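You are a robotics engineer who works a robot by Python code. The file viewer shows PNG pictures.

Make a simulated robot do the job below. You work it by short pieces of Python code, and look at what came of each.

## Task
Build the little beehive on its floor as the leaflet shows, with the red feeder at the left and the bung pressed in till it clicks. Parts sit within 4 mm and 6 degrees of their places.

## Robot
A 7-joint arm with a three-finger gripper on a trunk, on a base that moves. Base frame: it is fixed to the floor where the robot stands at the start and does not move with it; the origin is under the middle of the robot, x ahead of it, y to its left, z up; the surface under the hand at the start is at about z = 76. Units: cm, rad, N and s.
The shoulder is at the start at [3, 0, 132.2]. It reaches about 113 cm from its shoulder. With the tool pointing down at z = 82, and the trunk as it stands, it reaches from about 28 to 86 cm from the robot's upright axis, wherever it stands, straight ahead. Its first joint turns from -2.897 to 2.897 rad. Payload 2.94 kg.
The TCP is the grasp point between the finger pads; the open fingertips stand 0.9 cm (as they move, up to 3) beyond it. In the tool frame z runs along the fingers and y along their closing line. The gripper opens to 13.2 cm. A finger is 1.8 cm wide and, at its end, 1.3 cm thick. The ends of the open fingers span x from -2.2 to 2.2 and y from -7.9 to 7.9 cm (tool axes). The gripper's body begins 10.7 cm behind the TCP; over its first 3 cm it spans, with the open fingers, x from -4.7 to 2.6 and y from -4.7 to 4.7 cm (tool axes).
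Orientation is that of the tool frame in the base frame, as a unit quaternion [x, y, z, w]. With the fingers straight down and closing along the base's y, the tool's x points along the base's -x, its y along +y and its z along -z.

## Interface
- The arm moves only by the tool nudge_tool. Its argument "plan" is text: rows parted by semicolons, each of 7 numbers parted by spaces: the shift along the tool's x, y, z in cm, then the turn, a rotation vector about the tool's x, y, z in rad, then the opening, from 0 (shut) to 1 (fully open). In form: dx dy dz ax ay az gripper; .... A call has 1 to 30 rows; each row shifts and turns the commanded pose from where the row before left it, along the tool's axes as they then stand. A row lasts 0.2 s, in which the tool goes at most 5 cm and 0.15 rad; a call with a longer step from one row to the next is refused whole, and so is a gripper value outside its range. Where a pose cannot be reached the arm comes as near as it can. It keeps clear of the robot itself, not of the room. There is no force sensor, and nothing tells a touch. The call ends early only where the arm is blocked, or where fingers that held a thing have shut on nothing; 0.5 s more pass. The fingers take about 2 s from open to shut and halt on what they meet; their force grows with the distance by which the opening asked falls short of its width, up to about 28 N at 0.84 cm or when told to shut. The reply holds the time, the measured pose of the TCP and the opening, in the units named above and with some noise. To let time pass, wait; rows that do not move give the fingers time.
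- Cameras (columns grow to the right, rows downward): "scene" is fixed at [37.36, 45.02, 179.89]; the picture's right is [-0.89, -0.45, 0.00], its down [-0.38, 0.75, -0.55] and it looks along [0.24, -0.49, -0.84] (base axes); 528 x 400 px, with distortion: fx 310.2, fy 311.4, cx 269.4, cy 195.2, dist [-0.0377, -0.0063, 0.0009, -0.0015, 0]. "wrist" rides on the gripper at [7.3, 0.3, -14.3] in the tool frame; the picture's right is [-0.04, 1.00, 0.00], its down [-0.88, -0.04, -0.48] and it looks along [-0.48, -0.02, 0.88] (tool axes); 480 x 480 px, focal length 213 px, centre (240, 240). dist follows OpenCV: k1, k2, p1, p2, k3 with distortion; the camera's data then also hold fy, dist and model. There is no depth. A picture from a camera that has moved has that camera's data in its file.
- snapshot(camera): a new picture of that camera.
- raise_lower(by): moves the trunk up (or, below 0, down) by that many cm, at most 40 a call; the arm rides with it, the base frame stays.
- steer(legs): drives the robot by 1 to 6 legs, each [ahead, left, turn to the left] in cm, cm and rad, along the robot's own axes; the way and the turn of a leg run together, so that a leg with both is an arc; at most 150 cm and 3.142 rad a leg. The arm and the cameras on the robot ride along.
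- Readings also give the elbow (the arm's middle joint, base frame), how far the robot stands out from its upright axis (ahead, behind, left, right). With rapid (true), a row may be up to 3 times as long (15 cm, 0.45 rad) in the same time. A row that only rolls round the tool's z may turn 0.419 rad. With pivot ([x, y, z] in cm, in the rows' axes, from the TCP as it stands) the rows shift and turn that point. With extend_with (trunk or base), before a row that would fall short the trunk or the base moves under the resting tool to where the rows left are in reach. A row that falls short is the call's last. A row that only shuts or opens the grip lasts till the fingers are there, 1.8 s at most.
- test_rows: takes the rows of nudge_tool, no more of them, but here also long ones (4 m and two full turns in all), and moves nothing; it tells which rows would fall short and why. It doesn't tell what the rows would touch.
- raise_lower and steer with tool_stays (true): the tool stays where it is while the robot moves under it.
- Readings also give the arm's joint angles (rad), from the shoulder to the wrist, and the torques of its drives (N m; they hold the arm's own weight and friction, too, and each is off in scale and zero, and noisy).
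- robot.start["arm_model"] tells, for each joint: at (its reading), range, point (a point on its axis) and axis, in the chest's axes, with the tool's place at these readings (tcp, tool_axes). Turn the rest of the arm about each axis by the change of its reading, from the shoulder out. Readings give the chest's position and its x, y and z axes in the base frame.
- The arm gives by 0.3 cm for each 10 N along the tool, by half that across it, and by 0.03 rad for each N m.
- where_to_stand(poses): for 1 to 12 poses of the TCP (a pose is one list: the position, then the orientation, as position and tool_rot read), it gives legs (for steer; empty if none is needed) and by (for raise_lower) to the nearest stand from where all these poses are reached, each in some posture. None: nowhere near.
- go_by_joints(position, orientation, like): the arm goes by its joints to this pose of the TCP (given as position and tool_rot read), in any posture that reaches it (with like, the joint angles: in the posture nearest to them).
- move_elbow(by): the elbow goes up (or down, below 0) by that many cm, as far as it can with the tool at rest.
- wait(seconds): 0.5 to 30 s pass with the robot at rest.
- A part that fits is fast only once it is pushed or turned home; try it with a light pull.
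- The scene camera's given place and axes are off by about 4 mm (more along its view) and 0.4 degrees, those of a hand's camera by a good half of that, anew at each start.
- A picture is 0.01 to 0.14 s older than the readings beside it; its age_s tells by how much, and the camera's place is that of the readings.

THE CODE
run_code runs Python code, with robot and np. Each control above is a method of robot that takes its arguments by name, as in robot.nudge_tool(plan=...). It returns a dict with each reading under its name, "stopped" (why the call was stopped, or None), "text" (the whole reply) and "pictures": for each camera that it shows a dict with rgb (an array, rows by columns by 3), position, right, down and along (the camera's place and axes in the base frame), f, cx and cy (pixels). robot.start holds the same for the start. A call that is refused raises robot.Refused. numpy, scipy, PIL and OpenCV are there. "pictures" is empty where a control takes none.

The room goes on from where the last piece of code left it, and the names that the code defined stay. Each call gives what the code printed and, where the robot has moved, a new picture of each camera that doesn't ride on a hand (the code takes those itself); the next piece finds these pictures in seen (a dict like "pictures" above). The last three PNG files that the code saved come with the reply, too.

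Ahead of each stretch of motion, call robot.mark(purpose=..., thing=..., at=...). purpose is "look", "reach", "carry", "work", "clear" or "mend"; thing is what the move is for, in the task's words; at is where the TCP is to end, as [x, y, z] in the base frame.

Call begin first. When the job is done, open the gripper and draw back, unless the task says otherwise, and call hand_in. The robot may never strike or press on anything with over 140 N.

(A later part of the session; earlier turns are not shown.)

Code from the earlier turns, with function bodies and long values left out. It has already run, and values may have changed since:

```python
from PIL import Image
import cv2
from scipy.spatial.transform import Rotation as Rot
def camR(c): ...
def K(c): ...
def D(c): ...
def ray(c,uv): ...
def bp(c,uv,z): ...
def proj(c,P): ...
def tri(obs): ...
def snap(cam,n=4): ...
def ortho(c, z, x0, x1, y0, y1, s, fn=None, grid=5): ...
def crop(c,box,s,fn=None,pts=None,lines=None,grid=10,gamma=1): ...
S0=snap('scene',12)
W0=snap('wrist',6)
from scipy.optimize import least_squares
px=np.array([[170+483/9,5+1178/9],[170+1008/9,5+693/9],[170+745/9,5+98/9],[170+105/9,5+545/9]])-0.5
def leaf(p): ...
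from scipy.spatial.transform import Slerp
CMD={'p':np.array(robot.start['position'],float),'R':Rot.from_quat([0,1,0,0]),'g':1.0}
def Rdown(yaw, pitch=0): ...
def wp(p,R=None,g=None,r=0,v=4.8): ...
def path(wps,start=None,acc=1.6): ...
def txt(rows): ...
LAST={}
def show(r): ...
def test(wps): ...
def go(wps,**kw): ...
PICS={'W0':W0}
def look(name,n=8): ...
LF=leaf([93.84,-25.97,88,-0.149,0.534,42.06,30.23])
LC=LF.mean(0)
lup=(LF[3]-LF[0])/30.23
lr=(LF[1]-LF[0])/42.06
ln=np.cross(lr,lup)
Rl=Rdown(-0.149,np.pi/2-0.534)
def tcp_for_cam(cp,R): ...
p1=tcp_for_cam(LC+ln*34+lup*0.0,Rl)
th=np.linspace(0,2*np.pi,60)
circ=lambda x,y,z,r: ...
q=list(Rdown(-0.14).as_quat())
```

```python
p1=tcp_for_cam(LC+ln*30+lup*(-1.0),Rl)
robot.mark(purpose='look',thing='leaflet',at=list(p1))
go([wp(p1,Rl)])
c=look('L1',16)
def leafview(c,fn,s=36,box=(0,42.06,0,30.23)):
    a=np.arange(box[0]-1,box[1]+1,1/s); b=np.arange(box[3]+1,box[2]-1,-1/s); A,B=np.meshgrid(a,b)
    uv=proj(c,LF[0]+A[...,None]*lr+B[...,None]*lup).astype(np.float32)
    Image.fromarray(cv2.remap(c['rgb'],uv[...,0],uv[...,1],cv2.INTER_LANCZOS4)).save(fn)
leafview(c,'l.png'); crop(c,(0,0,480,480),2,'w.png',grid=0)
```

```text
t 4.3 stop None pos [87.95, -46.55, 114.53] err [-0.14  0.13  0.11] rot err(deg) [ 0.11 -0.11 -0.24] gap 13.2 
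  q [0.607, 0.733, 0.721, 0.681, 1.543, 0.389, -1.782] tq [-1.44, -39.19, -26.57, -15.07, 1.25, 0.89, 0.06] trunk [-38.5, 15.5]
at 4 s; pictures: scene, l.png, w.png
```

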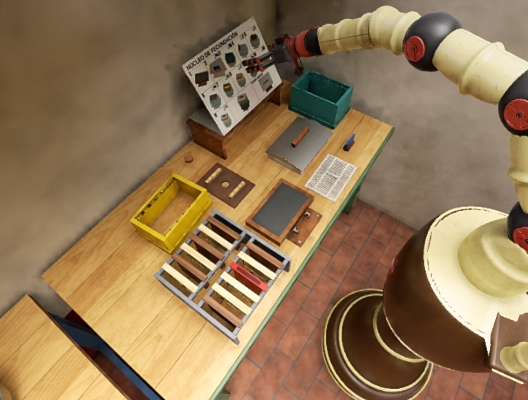

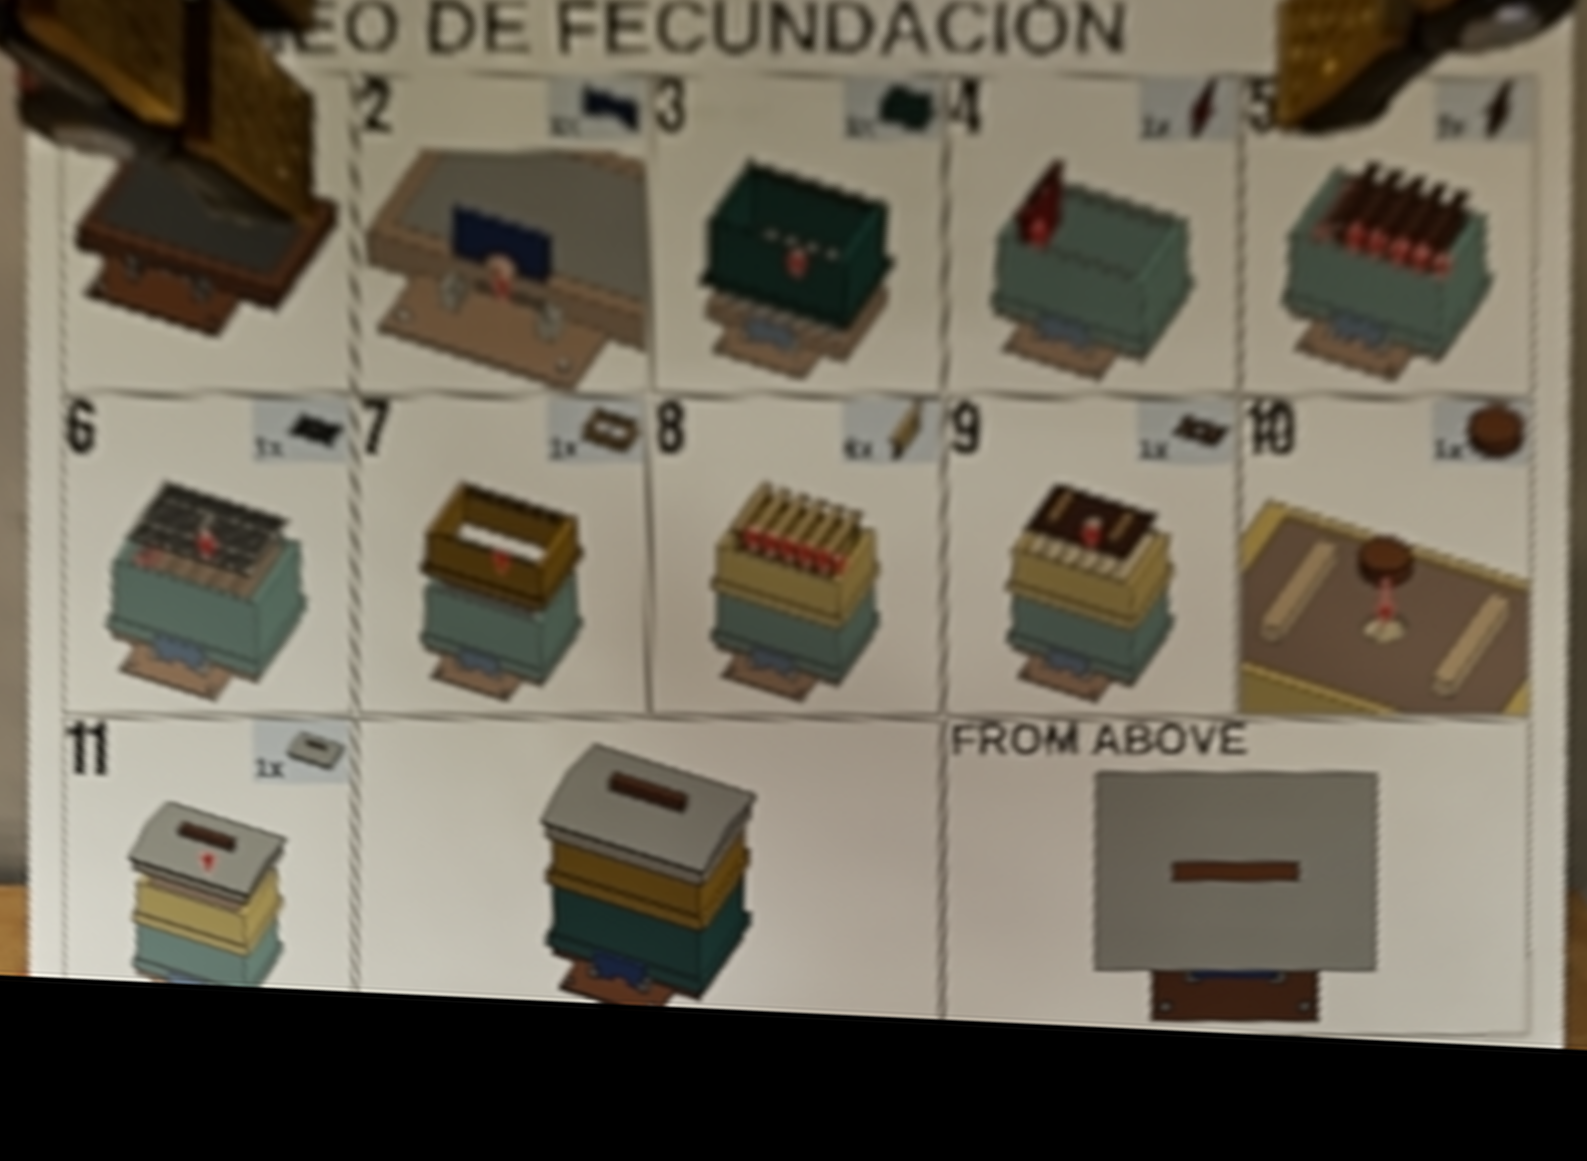

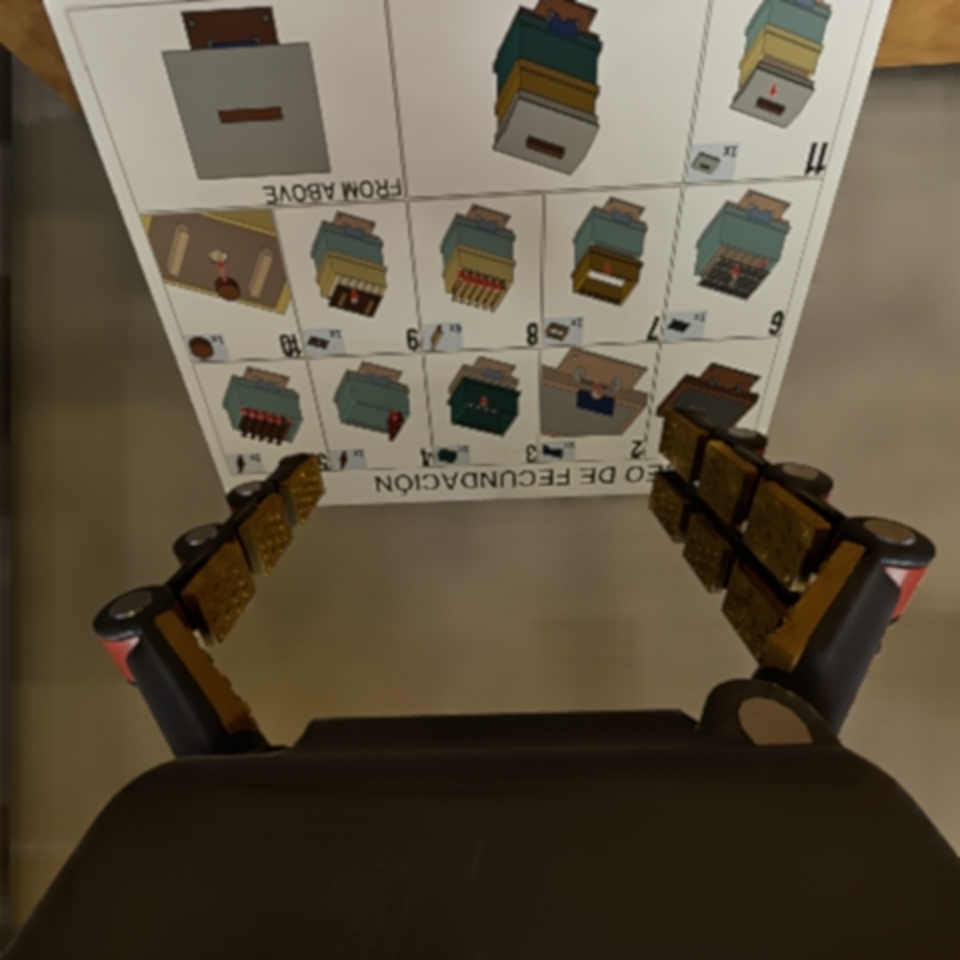

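```python
c=dict(PICS['L1']); a=c['rgb'].astype(np.float32); a=a+1.2*(a-cv2.GaussianBlur(a,(0,0),1.0)); c['rgb']=(255*(np.clip(a,0,255)/210).clip(0,1)**0.6).astype(np.uint8)
leafview(c,'a.png',48,(7,41,20,29)); leafview(c,'b.png',38,(0,41,11,20))
print(robot.start['text'])
```

```text
time: 0.0
position: [33.82, -40.7, 110.1]
tool_rot: [0.0, 1.0, 0.0, -0.001]
finger_gap: 13.2
joint angles: [0.927, 0.202, 0.538, 1.765, 0.002, 0.635, -0.929]
joint torques: [-1.62, -23.3, -19.47, -10.41, 0.36, 0.33, -0.02]
elbow: [16.43, -18.06, 167.81]
trunk travel left (down, up): [-38.5, 15.5]
robot x, y, heading: [0.23, -0.07, 0.001]
stands out: [40.2, 27.0, 27.0, 49.6]
chest position: [0.35, -0.33, 132.12]
chest axes: [[1.0, 0.0, -0.0028], [0.0, 1.0, 0.0022], [0.0028, -0.0022, 1.0]]
at 4 s; pictures: a.png, b.png
```

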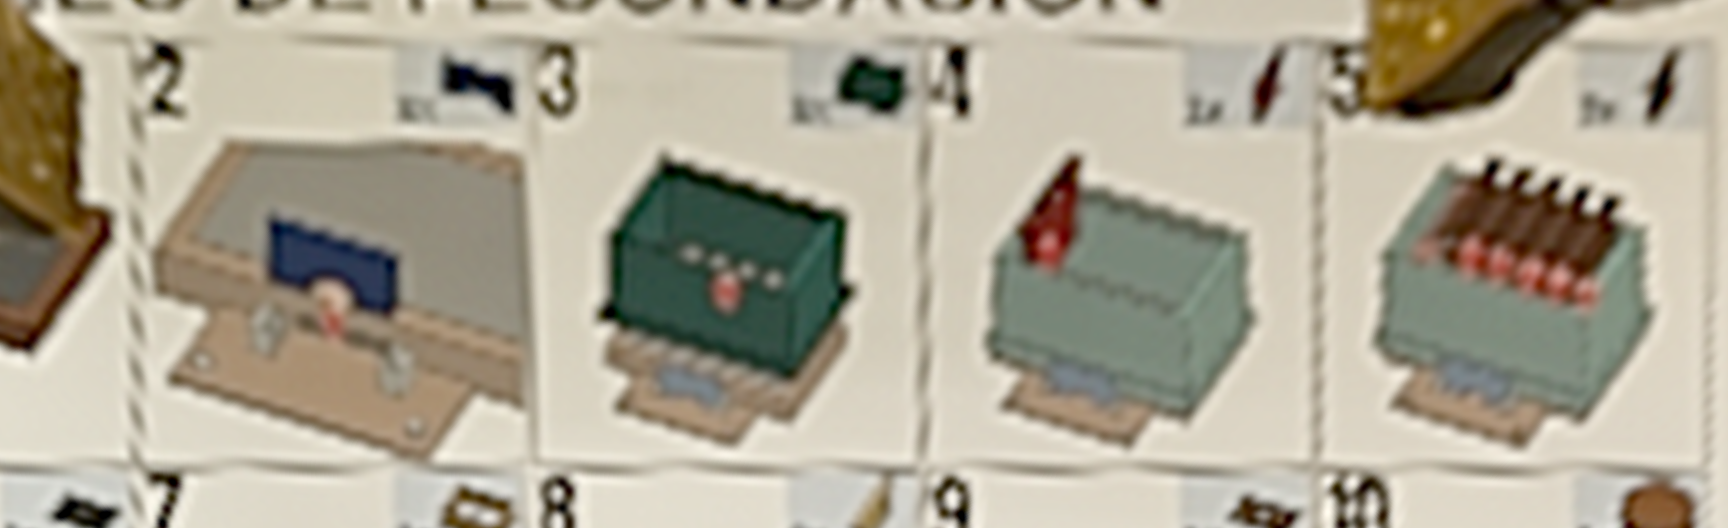

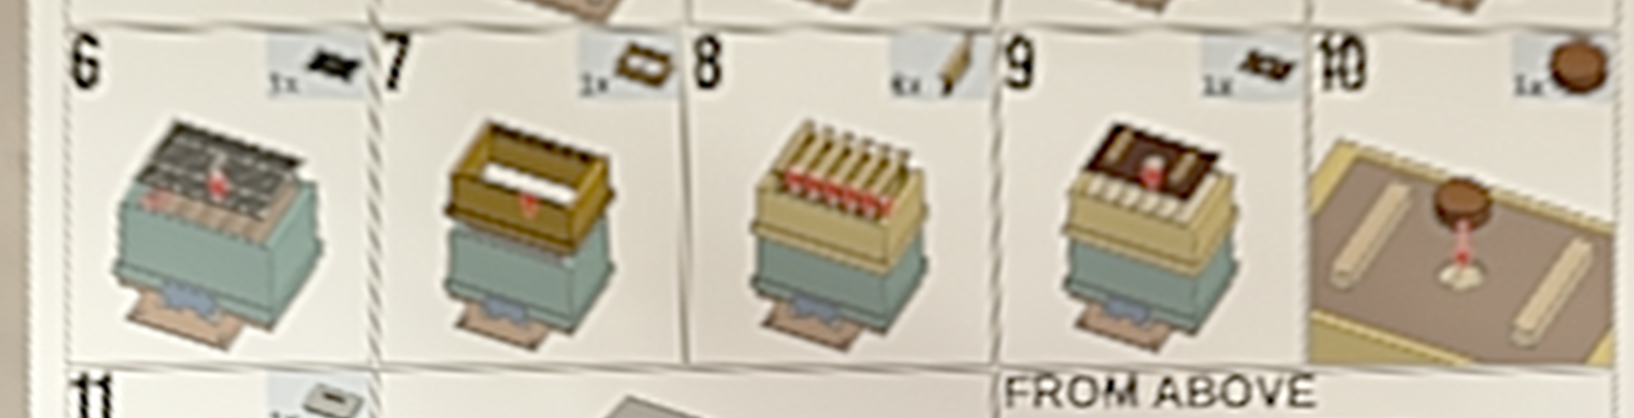

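```python
A=crop(S0,(335,125,365,155),20,grid=5); B=crop(W0,(155,215,205,250),17,grid=5)
def side(ims,fn):
    im=Image.new('RGB',(sum(i.width for i in ims),max(i.height for i in ims))); x=0
    for i in ims: im.paste(i,(x,0)); x+=i.width
    im.save(fn)
side([A,B],'a.png')
side([crop(W0,(40,215,170,385),5,gamma=.6),crop(W0,(315,195,475,385),5,gamma=.6)],'b.png')
S1=snap('scene',8); crop(S1,(230,20,330,90),12,'c.png',gamma=.6)
for z in (79,80,81): print(z,bp(W0,(160,238.5),z),bp(W0,(194.5,241),z),bp(S0,(354,133),z),bp(S0,(345,144.5),z))
```

```text
79 [ 49.71 -60.73  79.  ] [ 50.76 -52.51  79.  ] [ 47.77 -60.54  79.  ] [ 49.15 -52.11  79.  ]
80 [ 49.2  -60.28  80.  ] [ 50.23 -52.24  80.  ] [ 47.67 -59.5   80.  ] [ 49.03 -51.14  80.  ]
81 [ 48.69 -59.84  81.  ] [ 49.69 -51.98  81.  ] [ 47.56 -58.45  81.  ] [ 48.92 -50.18  81.  ]
at 4 s; pictures: a.png, b.png, c.png
```

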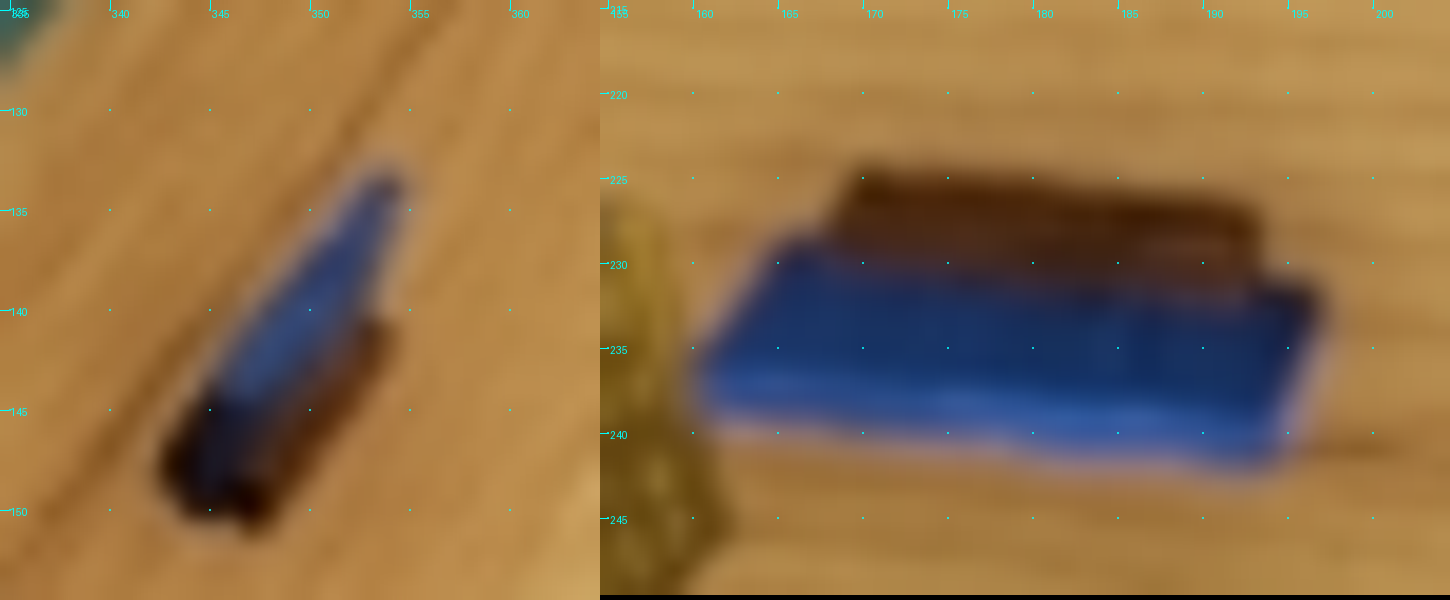

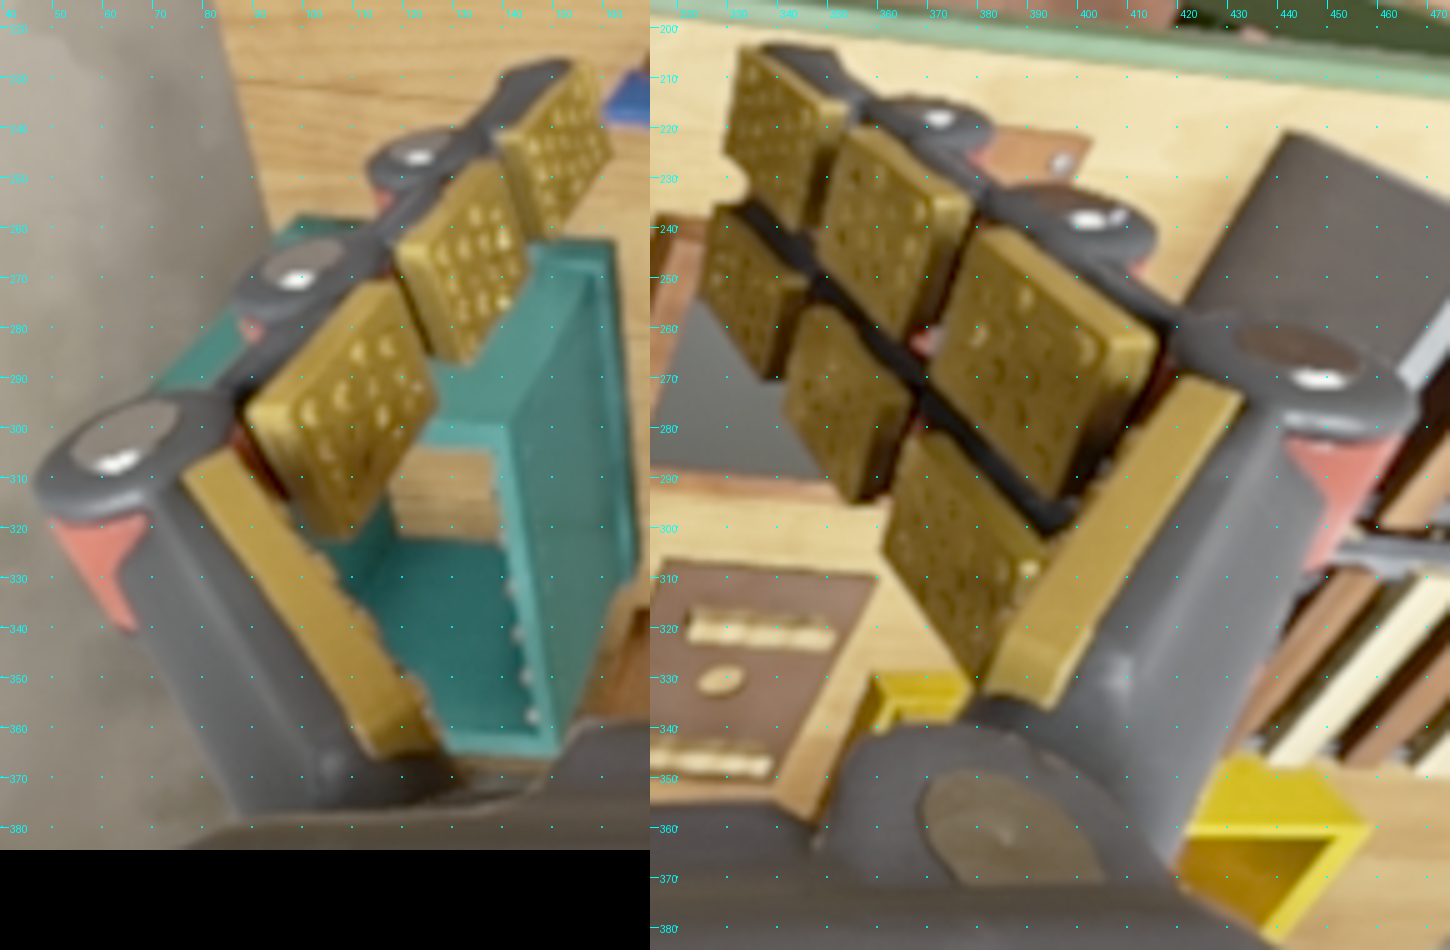

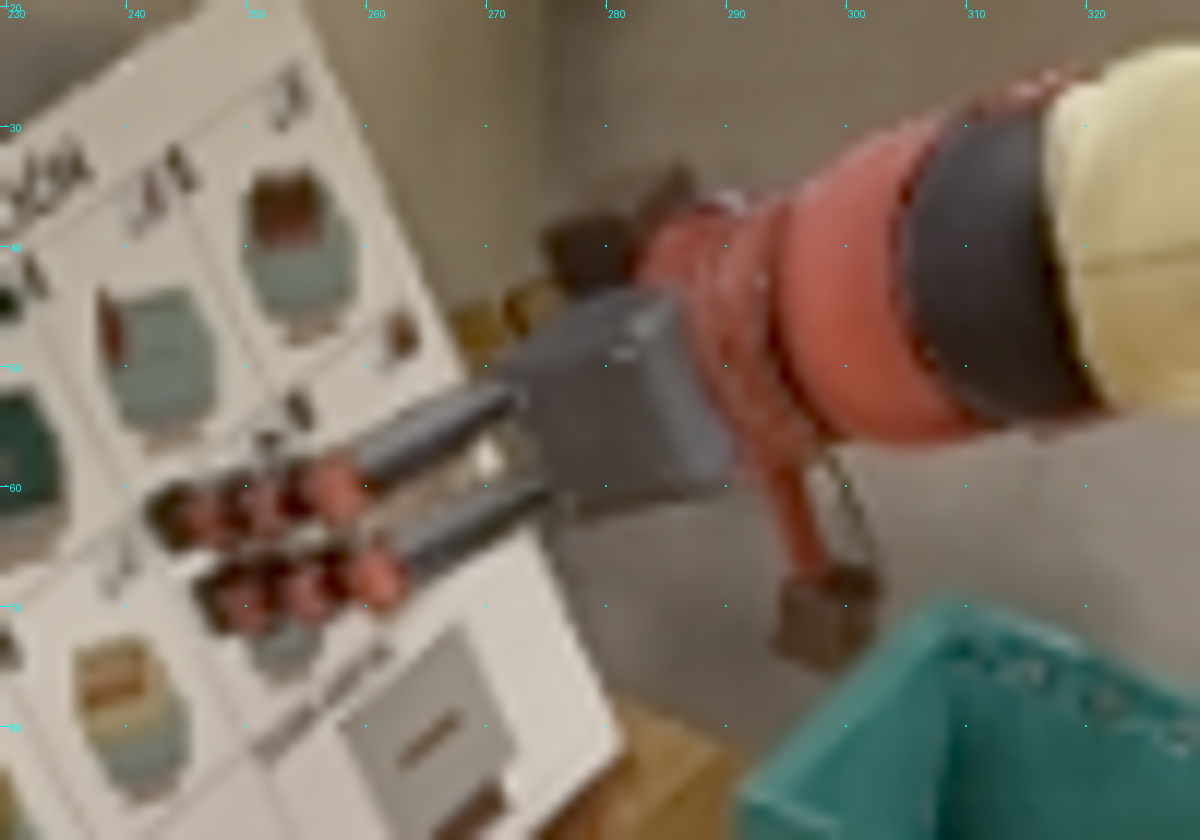

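```python
def toolcam(c):
    R=c['cmd']['R'];p=c['cmd']['p']; t=dict(c)
    t['position']=R.inv().apply(c['position']-p)
    for k in ['right','down','along']: t[k]=R.inv().apply(c[k])
    return t
W0['cmd']=dict(p=np.array([33.8,-40.7,110.1]),R=Rdown(0),g=1)
t=toolcam(W0); print(t['position'],camR(t))
def bpl(c,uv,n,d):
    r=ray(c,uv); o=c['position']; n=np.array(n,float); return o+r*(d-o@n)/(r@n)
for uv in [(158,228),(162,246),(150,262),(144,244),(138,248),(145,270),(134,287),(123,265),(118,272),(127,297),(110,322),(95,298)]: print(uv,bpl(t,uv,[0,1,0],-6.6))
for uv in [(332.5,205),(329,225),(327,236),(324.5,253),(408,265),(395,294),(380,242),(371,269)]: print(uv,bpl(t,uv,[0,1,0],6.6))
print(bpl(t,(65,303),[1,0,0],0.95),bpl(t,(444,265),[1,0,0],2.25),bpl(t,(387,363),[1,0,0],2.25))
YT=-0.14
Rg=Rdown(YT-np.pi/2)
W=[wp([49,-55.7,93],Rg,0.4)]
test(W)
robot.mark(purpose='reach',thing='blue entrance gate',at=[49,-55.7,81.5])
go(W); c=look('G1'); crop(c,(0,0,480,480),2,'w.png',grid=20)
```

```text
[  7.36   0.26 -14.37] [[-0.04  1.   -0.  ]
 [-0.88 -0.04 -0.48]
 [-0.47 -0.02  0.88]]
(158, 228) [ 0.38 -6.6   1.12]
(162, 246) [-1.23 -6.6   1.03]
(150, 262) [-1.07 -6.6  -1.57]
(144, 244) [ 0.48 -6.6  -1.66]
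(138, 248) [ 0.67 -6.6  -2.51]
(145, 270) [-1.09 -6.6  -2.5 ]
(134, 287) [-1.1  -6.6  -4.23]
(123, 265) [ 0.72 -6.6  -4.49]
(118, 272) [ 0.68 -6.6  -5.08]
(127, 297) [-1.06 -6.6  -5.13]
(110, 322) [-1.02 -6.6  -6.93]
(95, 298) [ 0.74 -6.6  -7.11]
(332.5, 205) [2.1  6.6  0.07]
(329, 225) [0.54 6.6  0.08]
(327, 236) [-0.39  6.6   0.1 ]
(324.5, 253) [-1.88  6.6   0.03]
(408, 265) [ 2.28  6.6  -7.54]
(395, 294) [ 0.73  6.6  -7.47]
(380, 242) [ 2.27  6.6  -5.66]
(371, 269) [ 0.68  6.6  -5.61]
[ 0.95 -7.55 -7.58] [ 2.25  7.96 -7.58] [  2.25   3.53 -11.32]
16 rows: every row is in reach
t 8.1 stop None pos [48.88, -55.49, 92.93] err [-0.12  0.21 -0.07] rot err(deg) [ 0.25  0.06 -0.01] gap 5.39 
  q [0.883, 1.133, -0.091, 1.403, 0.003, 0.695, 0.826] tq [-1.94, -37.24, -21.98, -11.49, 0.23, 0.08, 0.05] trunk [-38.5, 15.5]
at 8 s; pictures: scene, w.png
```

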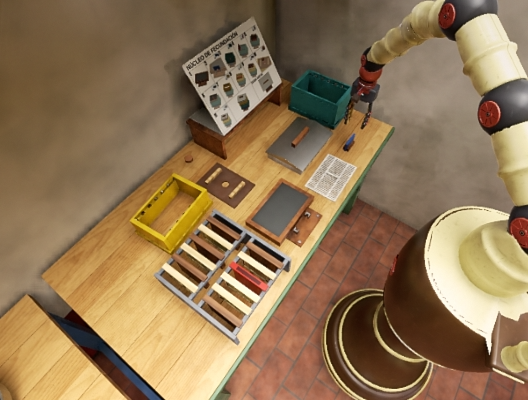

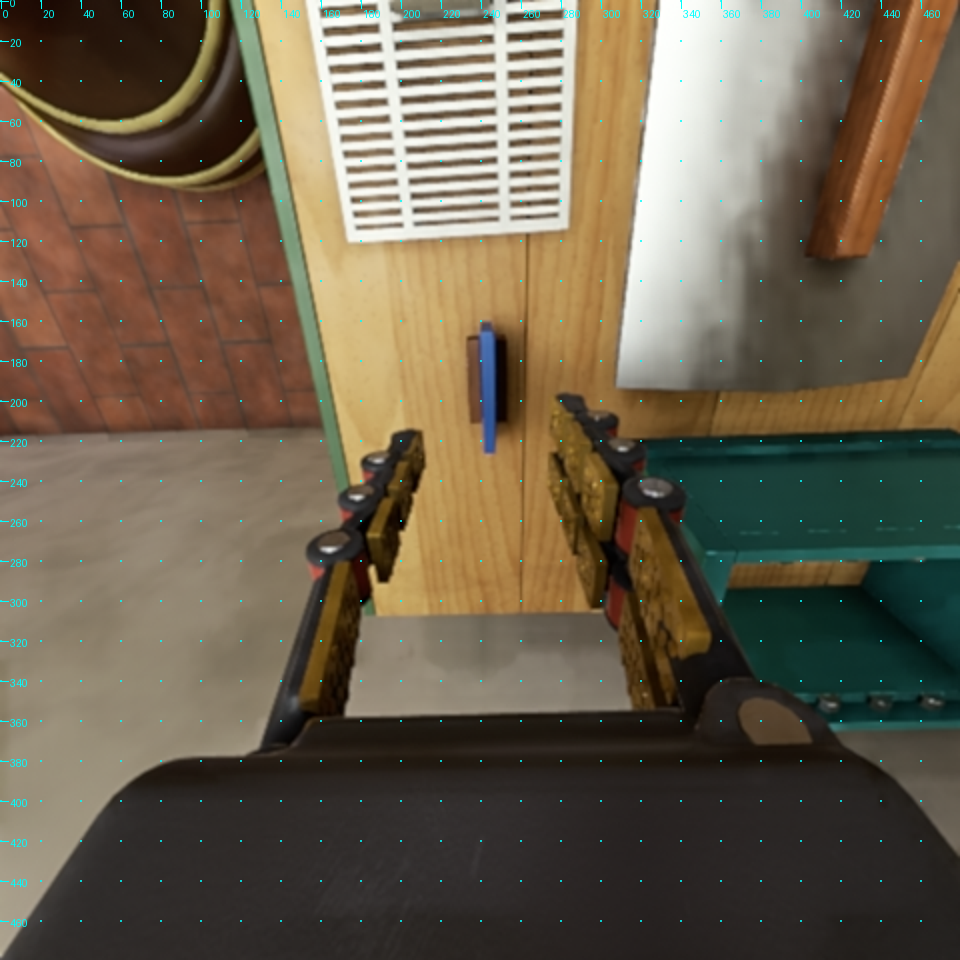

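```python
print(LAST['pictures'].keys())
np.set_printoptions(precision=3)
for i in range(5):
    c=robot.snapshot(camera='wrist')['pictures']['wrist']; print(c['position'],repr(c['along'].tolist()),c['right'].tolist())
G1=PICS['G1']
for n in ['W0','L1','G1']:
    t=toolcam(PICS[n]); print(n,t['position'],camR(t).ravel())
crop(G1,(160,100,330,320),6,'a.png'); crop(G1,(290,100,480,380),5,'b.png',gamma=.7); crop(S1,(280,60,400,210),8,'c.png',gamma=.7)
```

```text
dict_keys([])
[ 50.15 -48.33 107.45] [-0.0883, -0.4641, -0.8814] [0.9835, -0.1813, -0.0031]
[ 50.15 -48.33 107.45] [-0.0883, -0.4641, -0.8814] [0.9835, -0.1813, -0.0031]
[ 50.15 -48.33 107.45] [-0.0883, -0.4641, -0.8814] [0.9835, -0.1813, -0.0031]
[ 50.15 -48.33 107.45] [-0.0883, -0.4641, -0.8814] [0.9835, -0.1813, -0.0031]
[ 50.15 -48.33 107.45] [-0.0883, -0.4641, -0.8814] [0.9835, -0.1813, -0.0031]
W0 [  7.36   0.26 -14.37] [-0.043  0.999 -0.001 -0.879 -0.038 -0.475 -0.475 -0.019  0.88 ]
L1 [  7.21    0.518 -14.621] [-0.046  0.999  0.003 -0.879 -0.039 -0.476 -0.475 -0.024  0.88 ]
G1 [  7.458   0.11  -14.45 ] [-0.042  0.999  0.003 -0.881 -0.036 -0.472 -0.472 -0.023  0.881]
at 8 s; pictures: a.png, b.png, c.png
```

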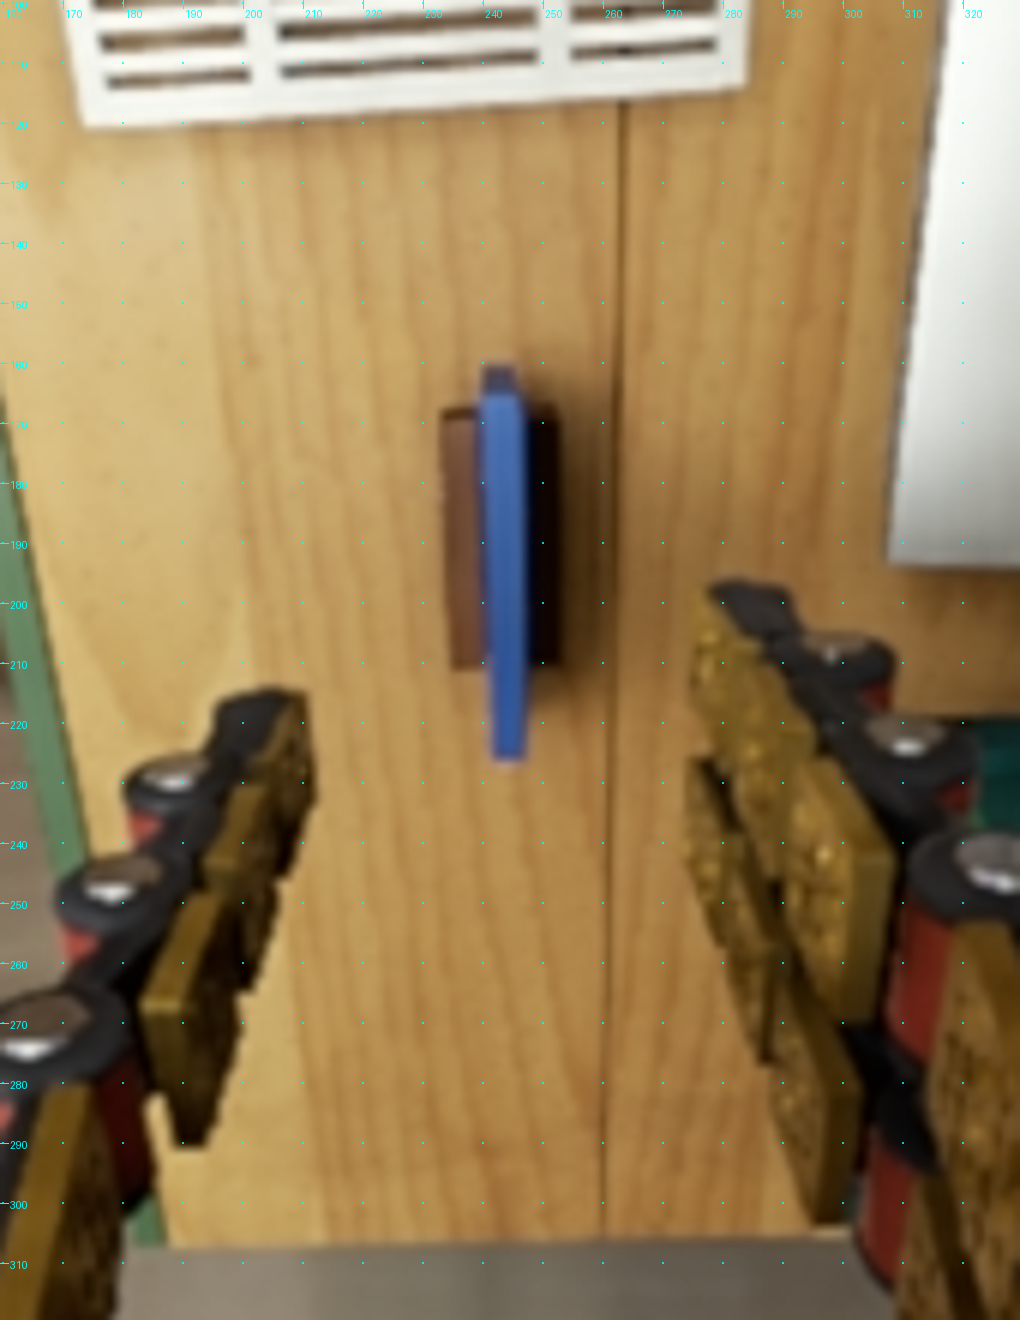

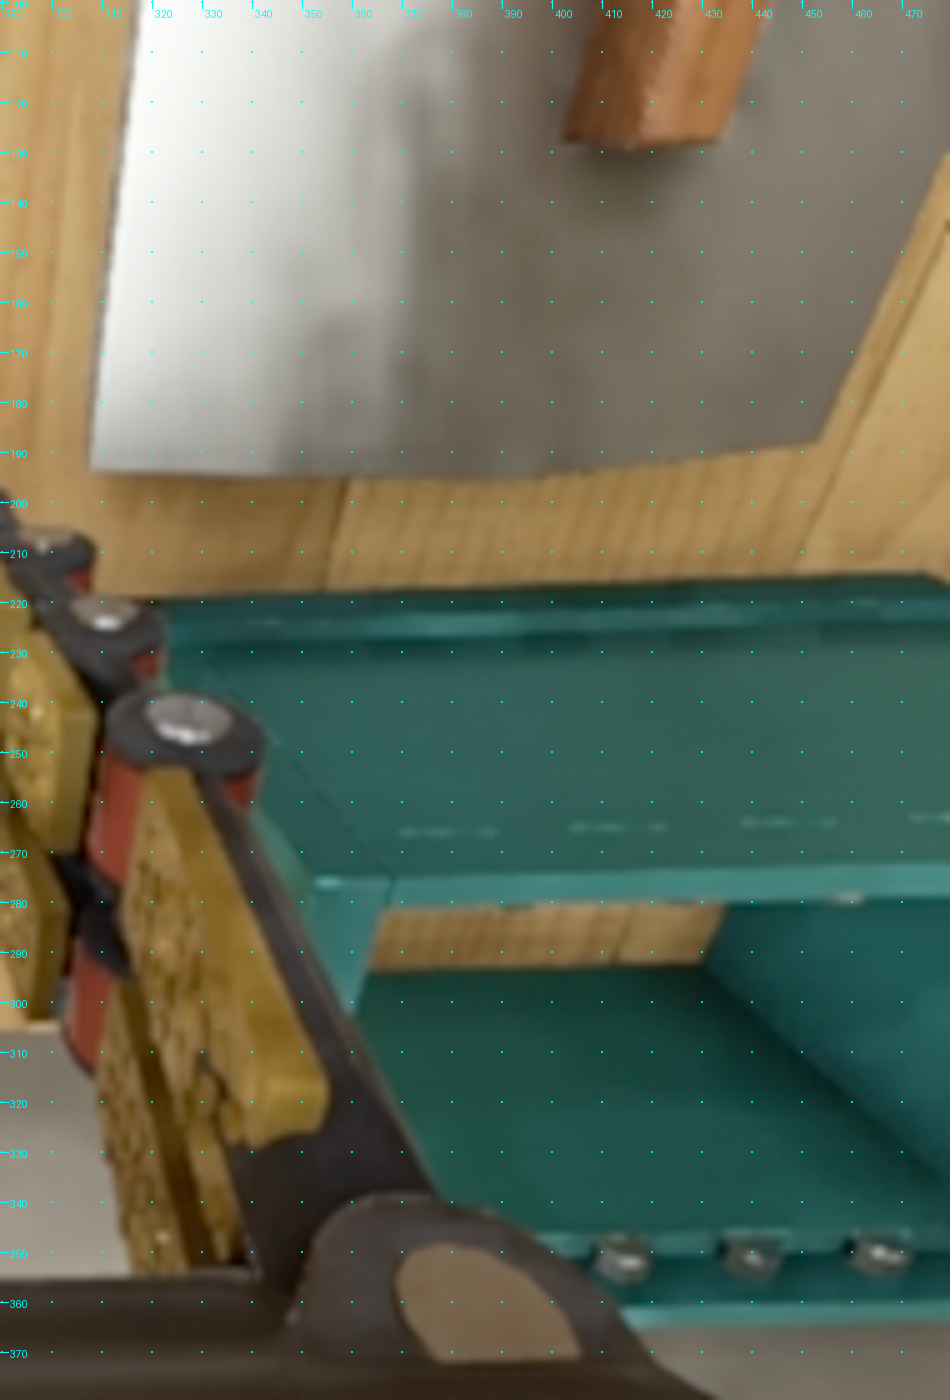

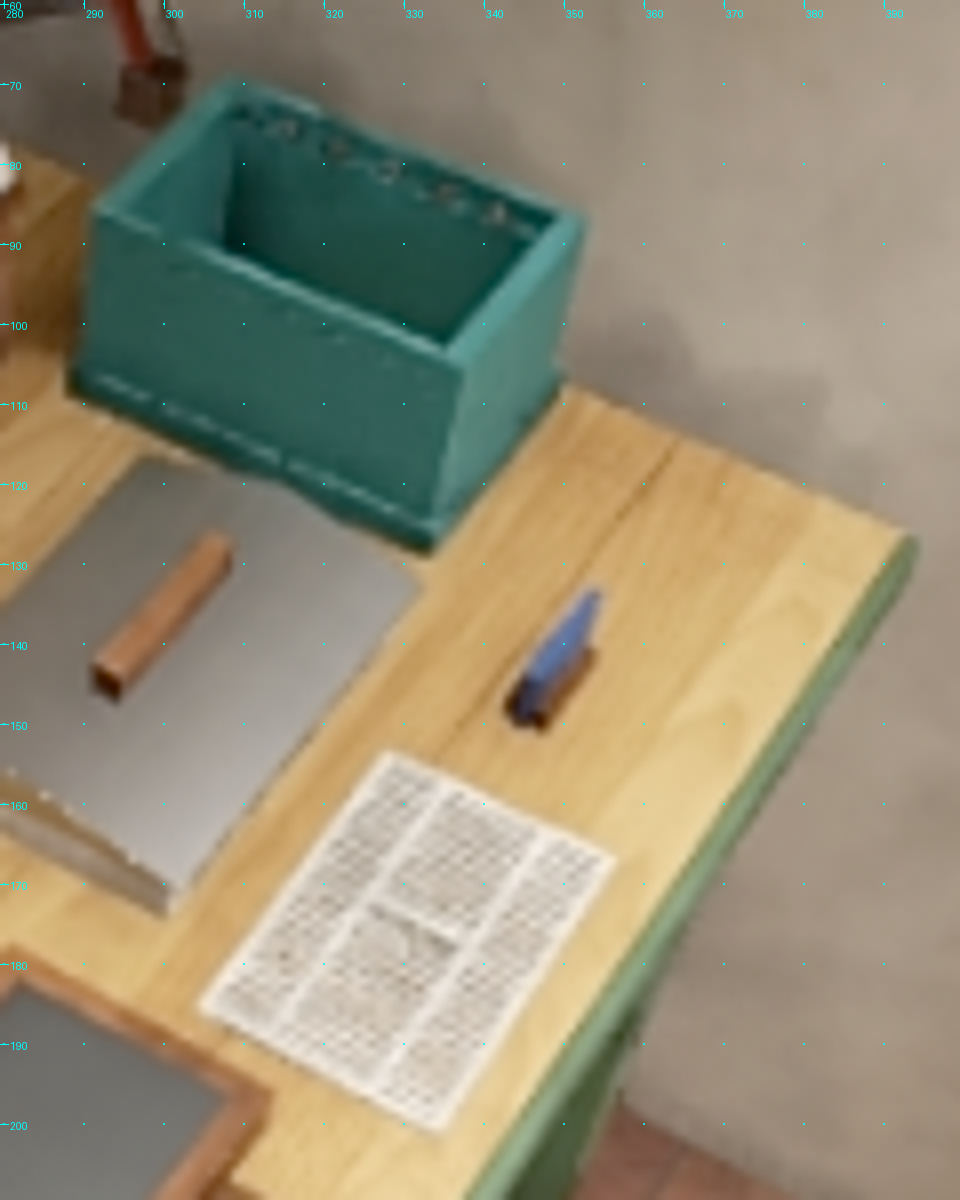

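```python
def mount(c,r):
    R=Rot.from_quat(r['tool_rot']); return R.inv().apply(c['position']-np.array(r['position'])),camR(c)@R.as_matrix()
m0=mount(W0,robot.start); m1=mount(G1,LAST); print(m0,m1)
MP=(m0[0]+m1[0])/2; MR=Rot.from_matrix((m0[1]+m1[1])/2).as_matrix()
TC=dict(position=MP,right=MR[0],down=MR[1],along=MR[2],f=213.1,cx=240,cy=240)
PICS['S']=S0; PICS['T']=TC
def fix(c,e):
    R=camR(c); t=dict(c); t['position']=c['position']+R.T@e[:3]
    R2=Rot.from_rotvec(np.radians(e[3:6])).as_matrix()@R; t['right'],t['down'],t['along']=R2; return t
OBS={'E1':{'S':(327.7,153.2),'W0':(217.3,252.7),'G1':(283.8,114)},
'E2':{'S':(356.7,166.7),'W0':(219.5,201.5),'G1':(173.3,120.8)},
'E3':{'S':(334.3,201.3),'W0':(307,208.7)},'E4':{'S':(304.2,185.3),'W0':(295.5,257.7)},
'R1':{'S':(332.5,132.8),'W0':(179,265),'G1':(307.6,193.3)},'R2':{'S':(297.3,116.2),'W0':(181,317.5),'G1':(453.4,188)},
'R3':{'S':(303,171),'W0':(282,274.3)},'R4':{'S':(265,151.3),'W0':(269.5,323.8)},
'B1':{'S':(337.3,105.2),'G1':(352.6,275)},'T1':{'S':(392.5,126),'W0':(71.5,171.5),'G1':(187,307.2)},
'g1':{'S':(346,144.3),'W0':(194.5,240.5),'G1':(243.2,165)},'g2':{'S':(353.7,133.3),'W0':(160.3,237.5),'G1':(244.3,226.3)},
'C1':{'S':(254.7,184.3),'W0':(317.3,306)},'C2':{'S':(234,208),'W0':(360,310)},'C3':{'S':(216.7,162),'W0':(301.5,348.5)},'C4':{'S':(225,183.6),'W0':(329,330.6)},
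'H1':{'S':(306.3,126),'W0':(204.5,310),'G1':(433.3,128.3)}}
# finger pad corners: (uv, side, half gap, finger centre x, sign, z index)
FING=[((158,228),-1,6.6,0,1,0),((162,246),-1,6.6,0,-1,0),((332.5,205),1,6.6,1.3,1,0),((329,225),1,6.6,1.3,-1,0),((327,236),1,6.6,-1.3,1,0),((324.5,253),1,6.6,-1.3,-1,0),
((118,272),-1,6.6,0,1,1),((127,297),-1,6.6,0,-1,1),((380,242),1,6.6,1.3,1,1),((371,269),1,6.6,1.3,-1,1),((368,282),1,6.6,-1.3,1,1),((361,305),1,6.6,-1.3,-1,1),
((110,322),-1,6.6,0,-1,2),((95,298),-1,6.6,0,1,2),((408,265),1,6.6,1.3,1,2),((395,294),1,6.6,1.3,-1,2),
((210.5,215),-1,2.69,0,1,3),((212.3,233),-1,2.69,0,-1,3),((275,198),1,2.69,1.3,1,3),((274.2,217),1,2.69,1.3,-1,3),((274,226),1,2.69,-1.3,1,3),((273.5,243),1,2.69,-1.3,-1,3)]
EW=np.zeros(6); ES=np.zeros(6); PTS={}
def BA(verbose=True):
    global EW,ES
    names=list(OBS); views=sorted({v for o in OBS.values() for v in o if v!='S'})
    P0=np.array([tri([(PICS[v],uv) for v,uv in OBS[n].items()])[0] for n in names])
    nv=len(views)
    def res(x,det=False):
        ew,es,f=x[:6],x[6:12],x[12:17]; ev=x[17:17+6*nv].reshape(-1,6); P=x[17+6*nv:].reshape(-1,3)
        cs={v:fix(PICS[v],ew+ev[i]) for i,v in enumerate(views)}; cs['S']=fix(S0,es); r=[]
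        for n,p in zip(names,P):
            e={v:(proj(cs[v],p)-uv) for v,uv in OBS[n].items()}
            if det: print(n,p,{v:np.round(q,1).tolist() for v,q in e.items()})
            r+=[q/0.5 for q in e.values()]
        t=fix(TC,ew)
        for uv,s,h,xc,sg,k in FING: r.append((proj(t,[xc+sg*f[4],s*h,f[k]])-uv)/1.5)
        r+=[ew/[.2,.2,.25,.25,.25,.25],es/[.4,.4,.8,.4,.4,.4],(ev/[.04,.04,.04,.08,.08,.08]).ravel(),[(f[0]-0.75)/.15]]
        return np.concatenate(r)
    s=least_squares(res,np.r_[np.zeros(12),.7,-5.3,-7.3,2.7,.8,np.zeros(6*nv),P0.ravel()],loss='soft_l1',f_scale=2)
    EW=s.x[:6];ES=s.x[6:12]; print('EW',EW,'ES',ES,'f',s.x[12:17],'cost',s.cost); print('sd',np.sqrt(np.diag(np.linalg.inv(s.jac.T@s.jac)))[:12])
    PTS.update(zip(names,s.x[17+6*nv:].reshape(-1,3)))
    if verbose: res(s.x,True); print(dict(zip(views,s.x[17:17+6*nv].reshape(-1,6))))
BA()
```

```text
(array([  7.409,   0.26 , -14.355]), array([[-0.043,  0.999, -0.001],
       [-0.878, -0.038, -0.477],
       [-0.476, -0.019,  0.879]])) (array([  7.327,   0.233, -14.49 ]), array([[-0.042,  0.999,  0.001],
       [-0.879, -0.036, -0.476],
       [-0.476, -0.021,  0.879]]))
EW [-0.154 -0.095  0.227 -0.203  0.108  0.042] ES [-0.13  -0.264  0.125 -0.46   0.116 -0.264] f [ 0.673 -5.135 -7.036  2.605  0.816] cost 16.788676104200558
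sd [0.047 0.078 0.135 0.126 0.134 0.14  0.367 0.393 0.658 0.19  0.162 0.213]
E1 [ 55.479 -47.893  76.345] {'S': [0.1, -0.3], 'W0': [0.0, -0.3], 'G1': [0.1, -0.1]}
E2 [ 41.673 -46.101  76.401] {'S': [-0.0, -0.0], 'W0': [-0.1, -0.1], 'G1': [0.0, -0.1]}
E3 [ 44.412 -25.518  76.104] {'S': [-0.2, -0.1], 'W0': [0.0, -0.1]}
E4 [ 58.064 -27.205  76.283] {'S': [-0.0, -0.0], 'W0': [0.0, -0.0]}
R1 [ 57.347 -57.714  78.912] {'S': [-0.1, 0.2], 'W0': [0.0, 0.2], 'G1': [-0.1, 0.1]}
R2 [ 75.871 -60.249  79.394] {'S': [-0.2, -0.2], 'W0': [0.3, 0.4], 'G1': [-0.2, 0.1]}
R3 [ 60.696 -31.25   79.76 ] {'S': [-0.1, -0.3], 'W0': [0.1, -0.2]}
R4 [ 79.495 -34.045  79.384] {'S': [-0.0, -0.0], 'W0': [0.0, -0.0]}
B1 [ 58.992 -63.872  89.224] {'S': [0.1, 0.5], 'G1': [0.1, 0.1]}
T1 [ 33.618 -77.881  75.926] {'S': [0.2, 0.4], 'W0': [0.4, -0.1], 'G1': [0.2, 0.6]}
g1 [ 49.5   -52.321  80.496] {'S': [-0.2, -0.0], 'W0': [-0.2, -0.0], 'G1': [-0.1, -0.1]}
g2 [ 48.287 -60.108  80.705] {'S': [0.4, -0.1], 'W0': [-0.6, 0.1], 'G1': [0.1, -0.4]}
C1 [ 76.603 -18.924  75.713] {'S': [0.1, 0.2], 'W0': [-0.1, 0.1]}
C2 [78.701 -5.373 75.753] {'S': [-0.1, -0.2], 'W0': [0.1, -0.2]}
C3 [ 96.894 -21.97   75.816] {'S': [0.1, 0.3], 'W0': [-0.1, 0.2]}
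C4 [ 87.732 -13.708  75.916] {'S': [0.0, 0.1], 'W0': [-0.0, 0.1]}
H1 [ 68.224 -51.798  83.854] {'S': [-0.2, -0.4], 'W0': [-0.3, -0.2], 'G1': [-0.0, -0.1]}
{'G1': array([ 0.004, -0.009, -0.006,  0.003,  0.002,  0.018]), 'W0': array([-0.009, -0.008, -0.001, -0.007,  0.017, -0.007])}
at 8 s; pictures: none, as the robot has not moved
```

```python
def C(n): return fix(PICS[n],ES if 'dist' in PICS[n] else EW)
print(tri([(C('S'),(281,177.7)),(C('W0'),(304,291.5))]),tri([(C('S'),(313.5,196)),(C('W0'),(319.5,241))]))
print(tri([(C('S'),(299,241.2)),(C('W0'),(397,227))]))
print('holder',bp(C('G1'),(233,169.5),77.5),bp(C('G1'),(234.7,211),77.5))
side([crop(S0,(275,190,330,255),16,gamma=.7,grid=5),crop(W0,(295,230,335,300),15,gamma=.7,grid=5)],'a.png')
ortho(C('S'),79,44,74,-28,6,30,'b.png',grid=2)
```

```text
(array([ 67.49 , -24.68 ,  78.963]), [array([-0.1, -0.1]), array([ 0.1, -0.2])]) (array([ 52.169, -22.399,  78.574]), [array([0.3, 0.4]), array([-0.2,  0.7])])
(array([49.948, -3.16 , 76.671]), [array([0., 0.]), array([-0. ,  0.1])])
holder [ 48.    -53.111  77.5  ] [ 47.089 -58.927  77.5  ]
at 8 s; pictures: a.png, b.png
```

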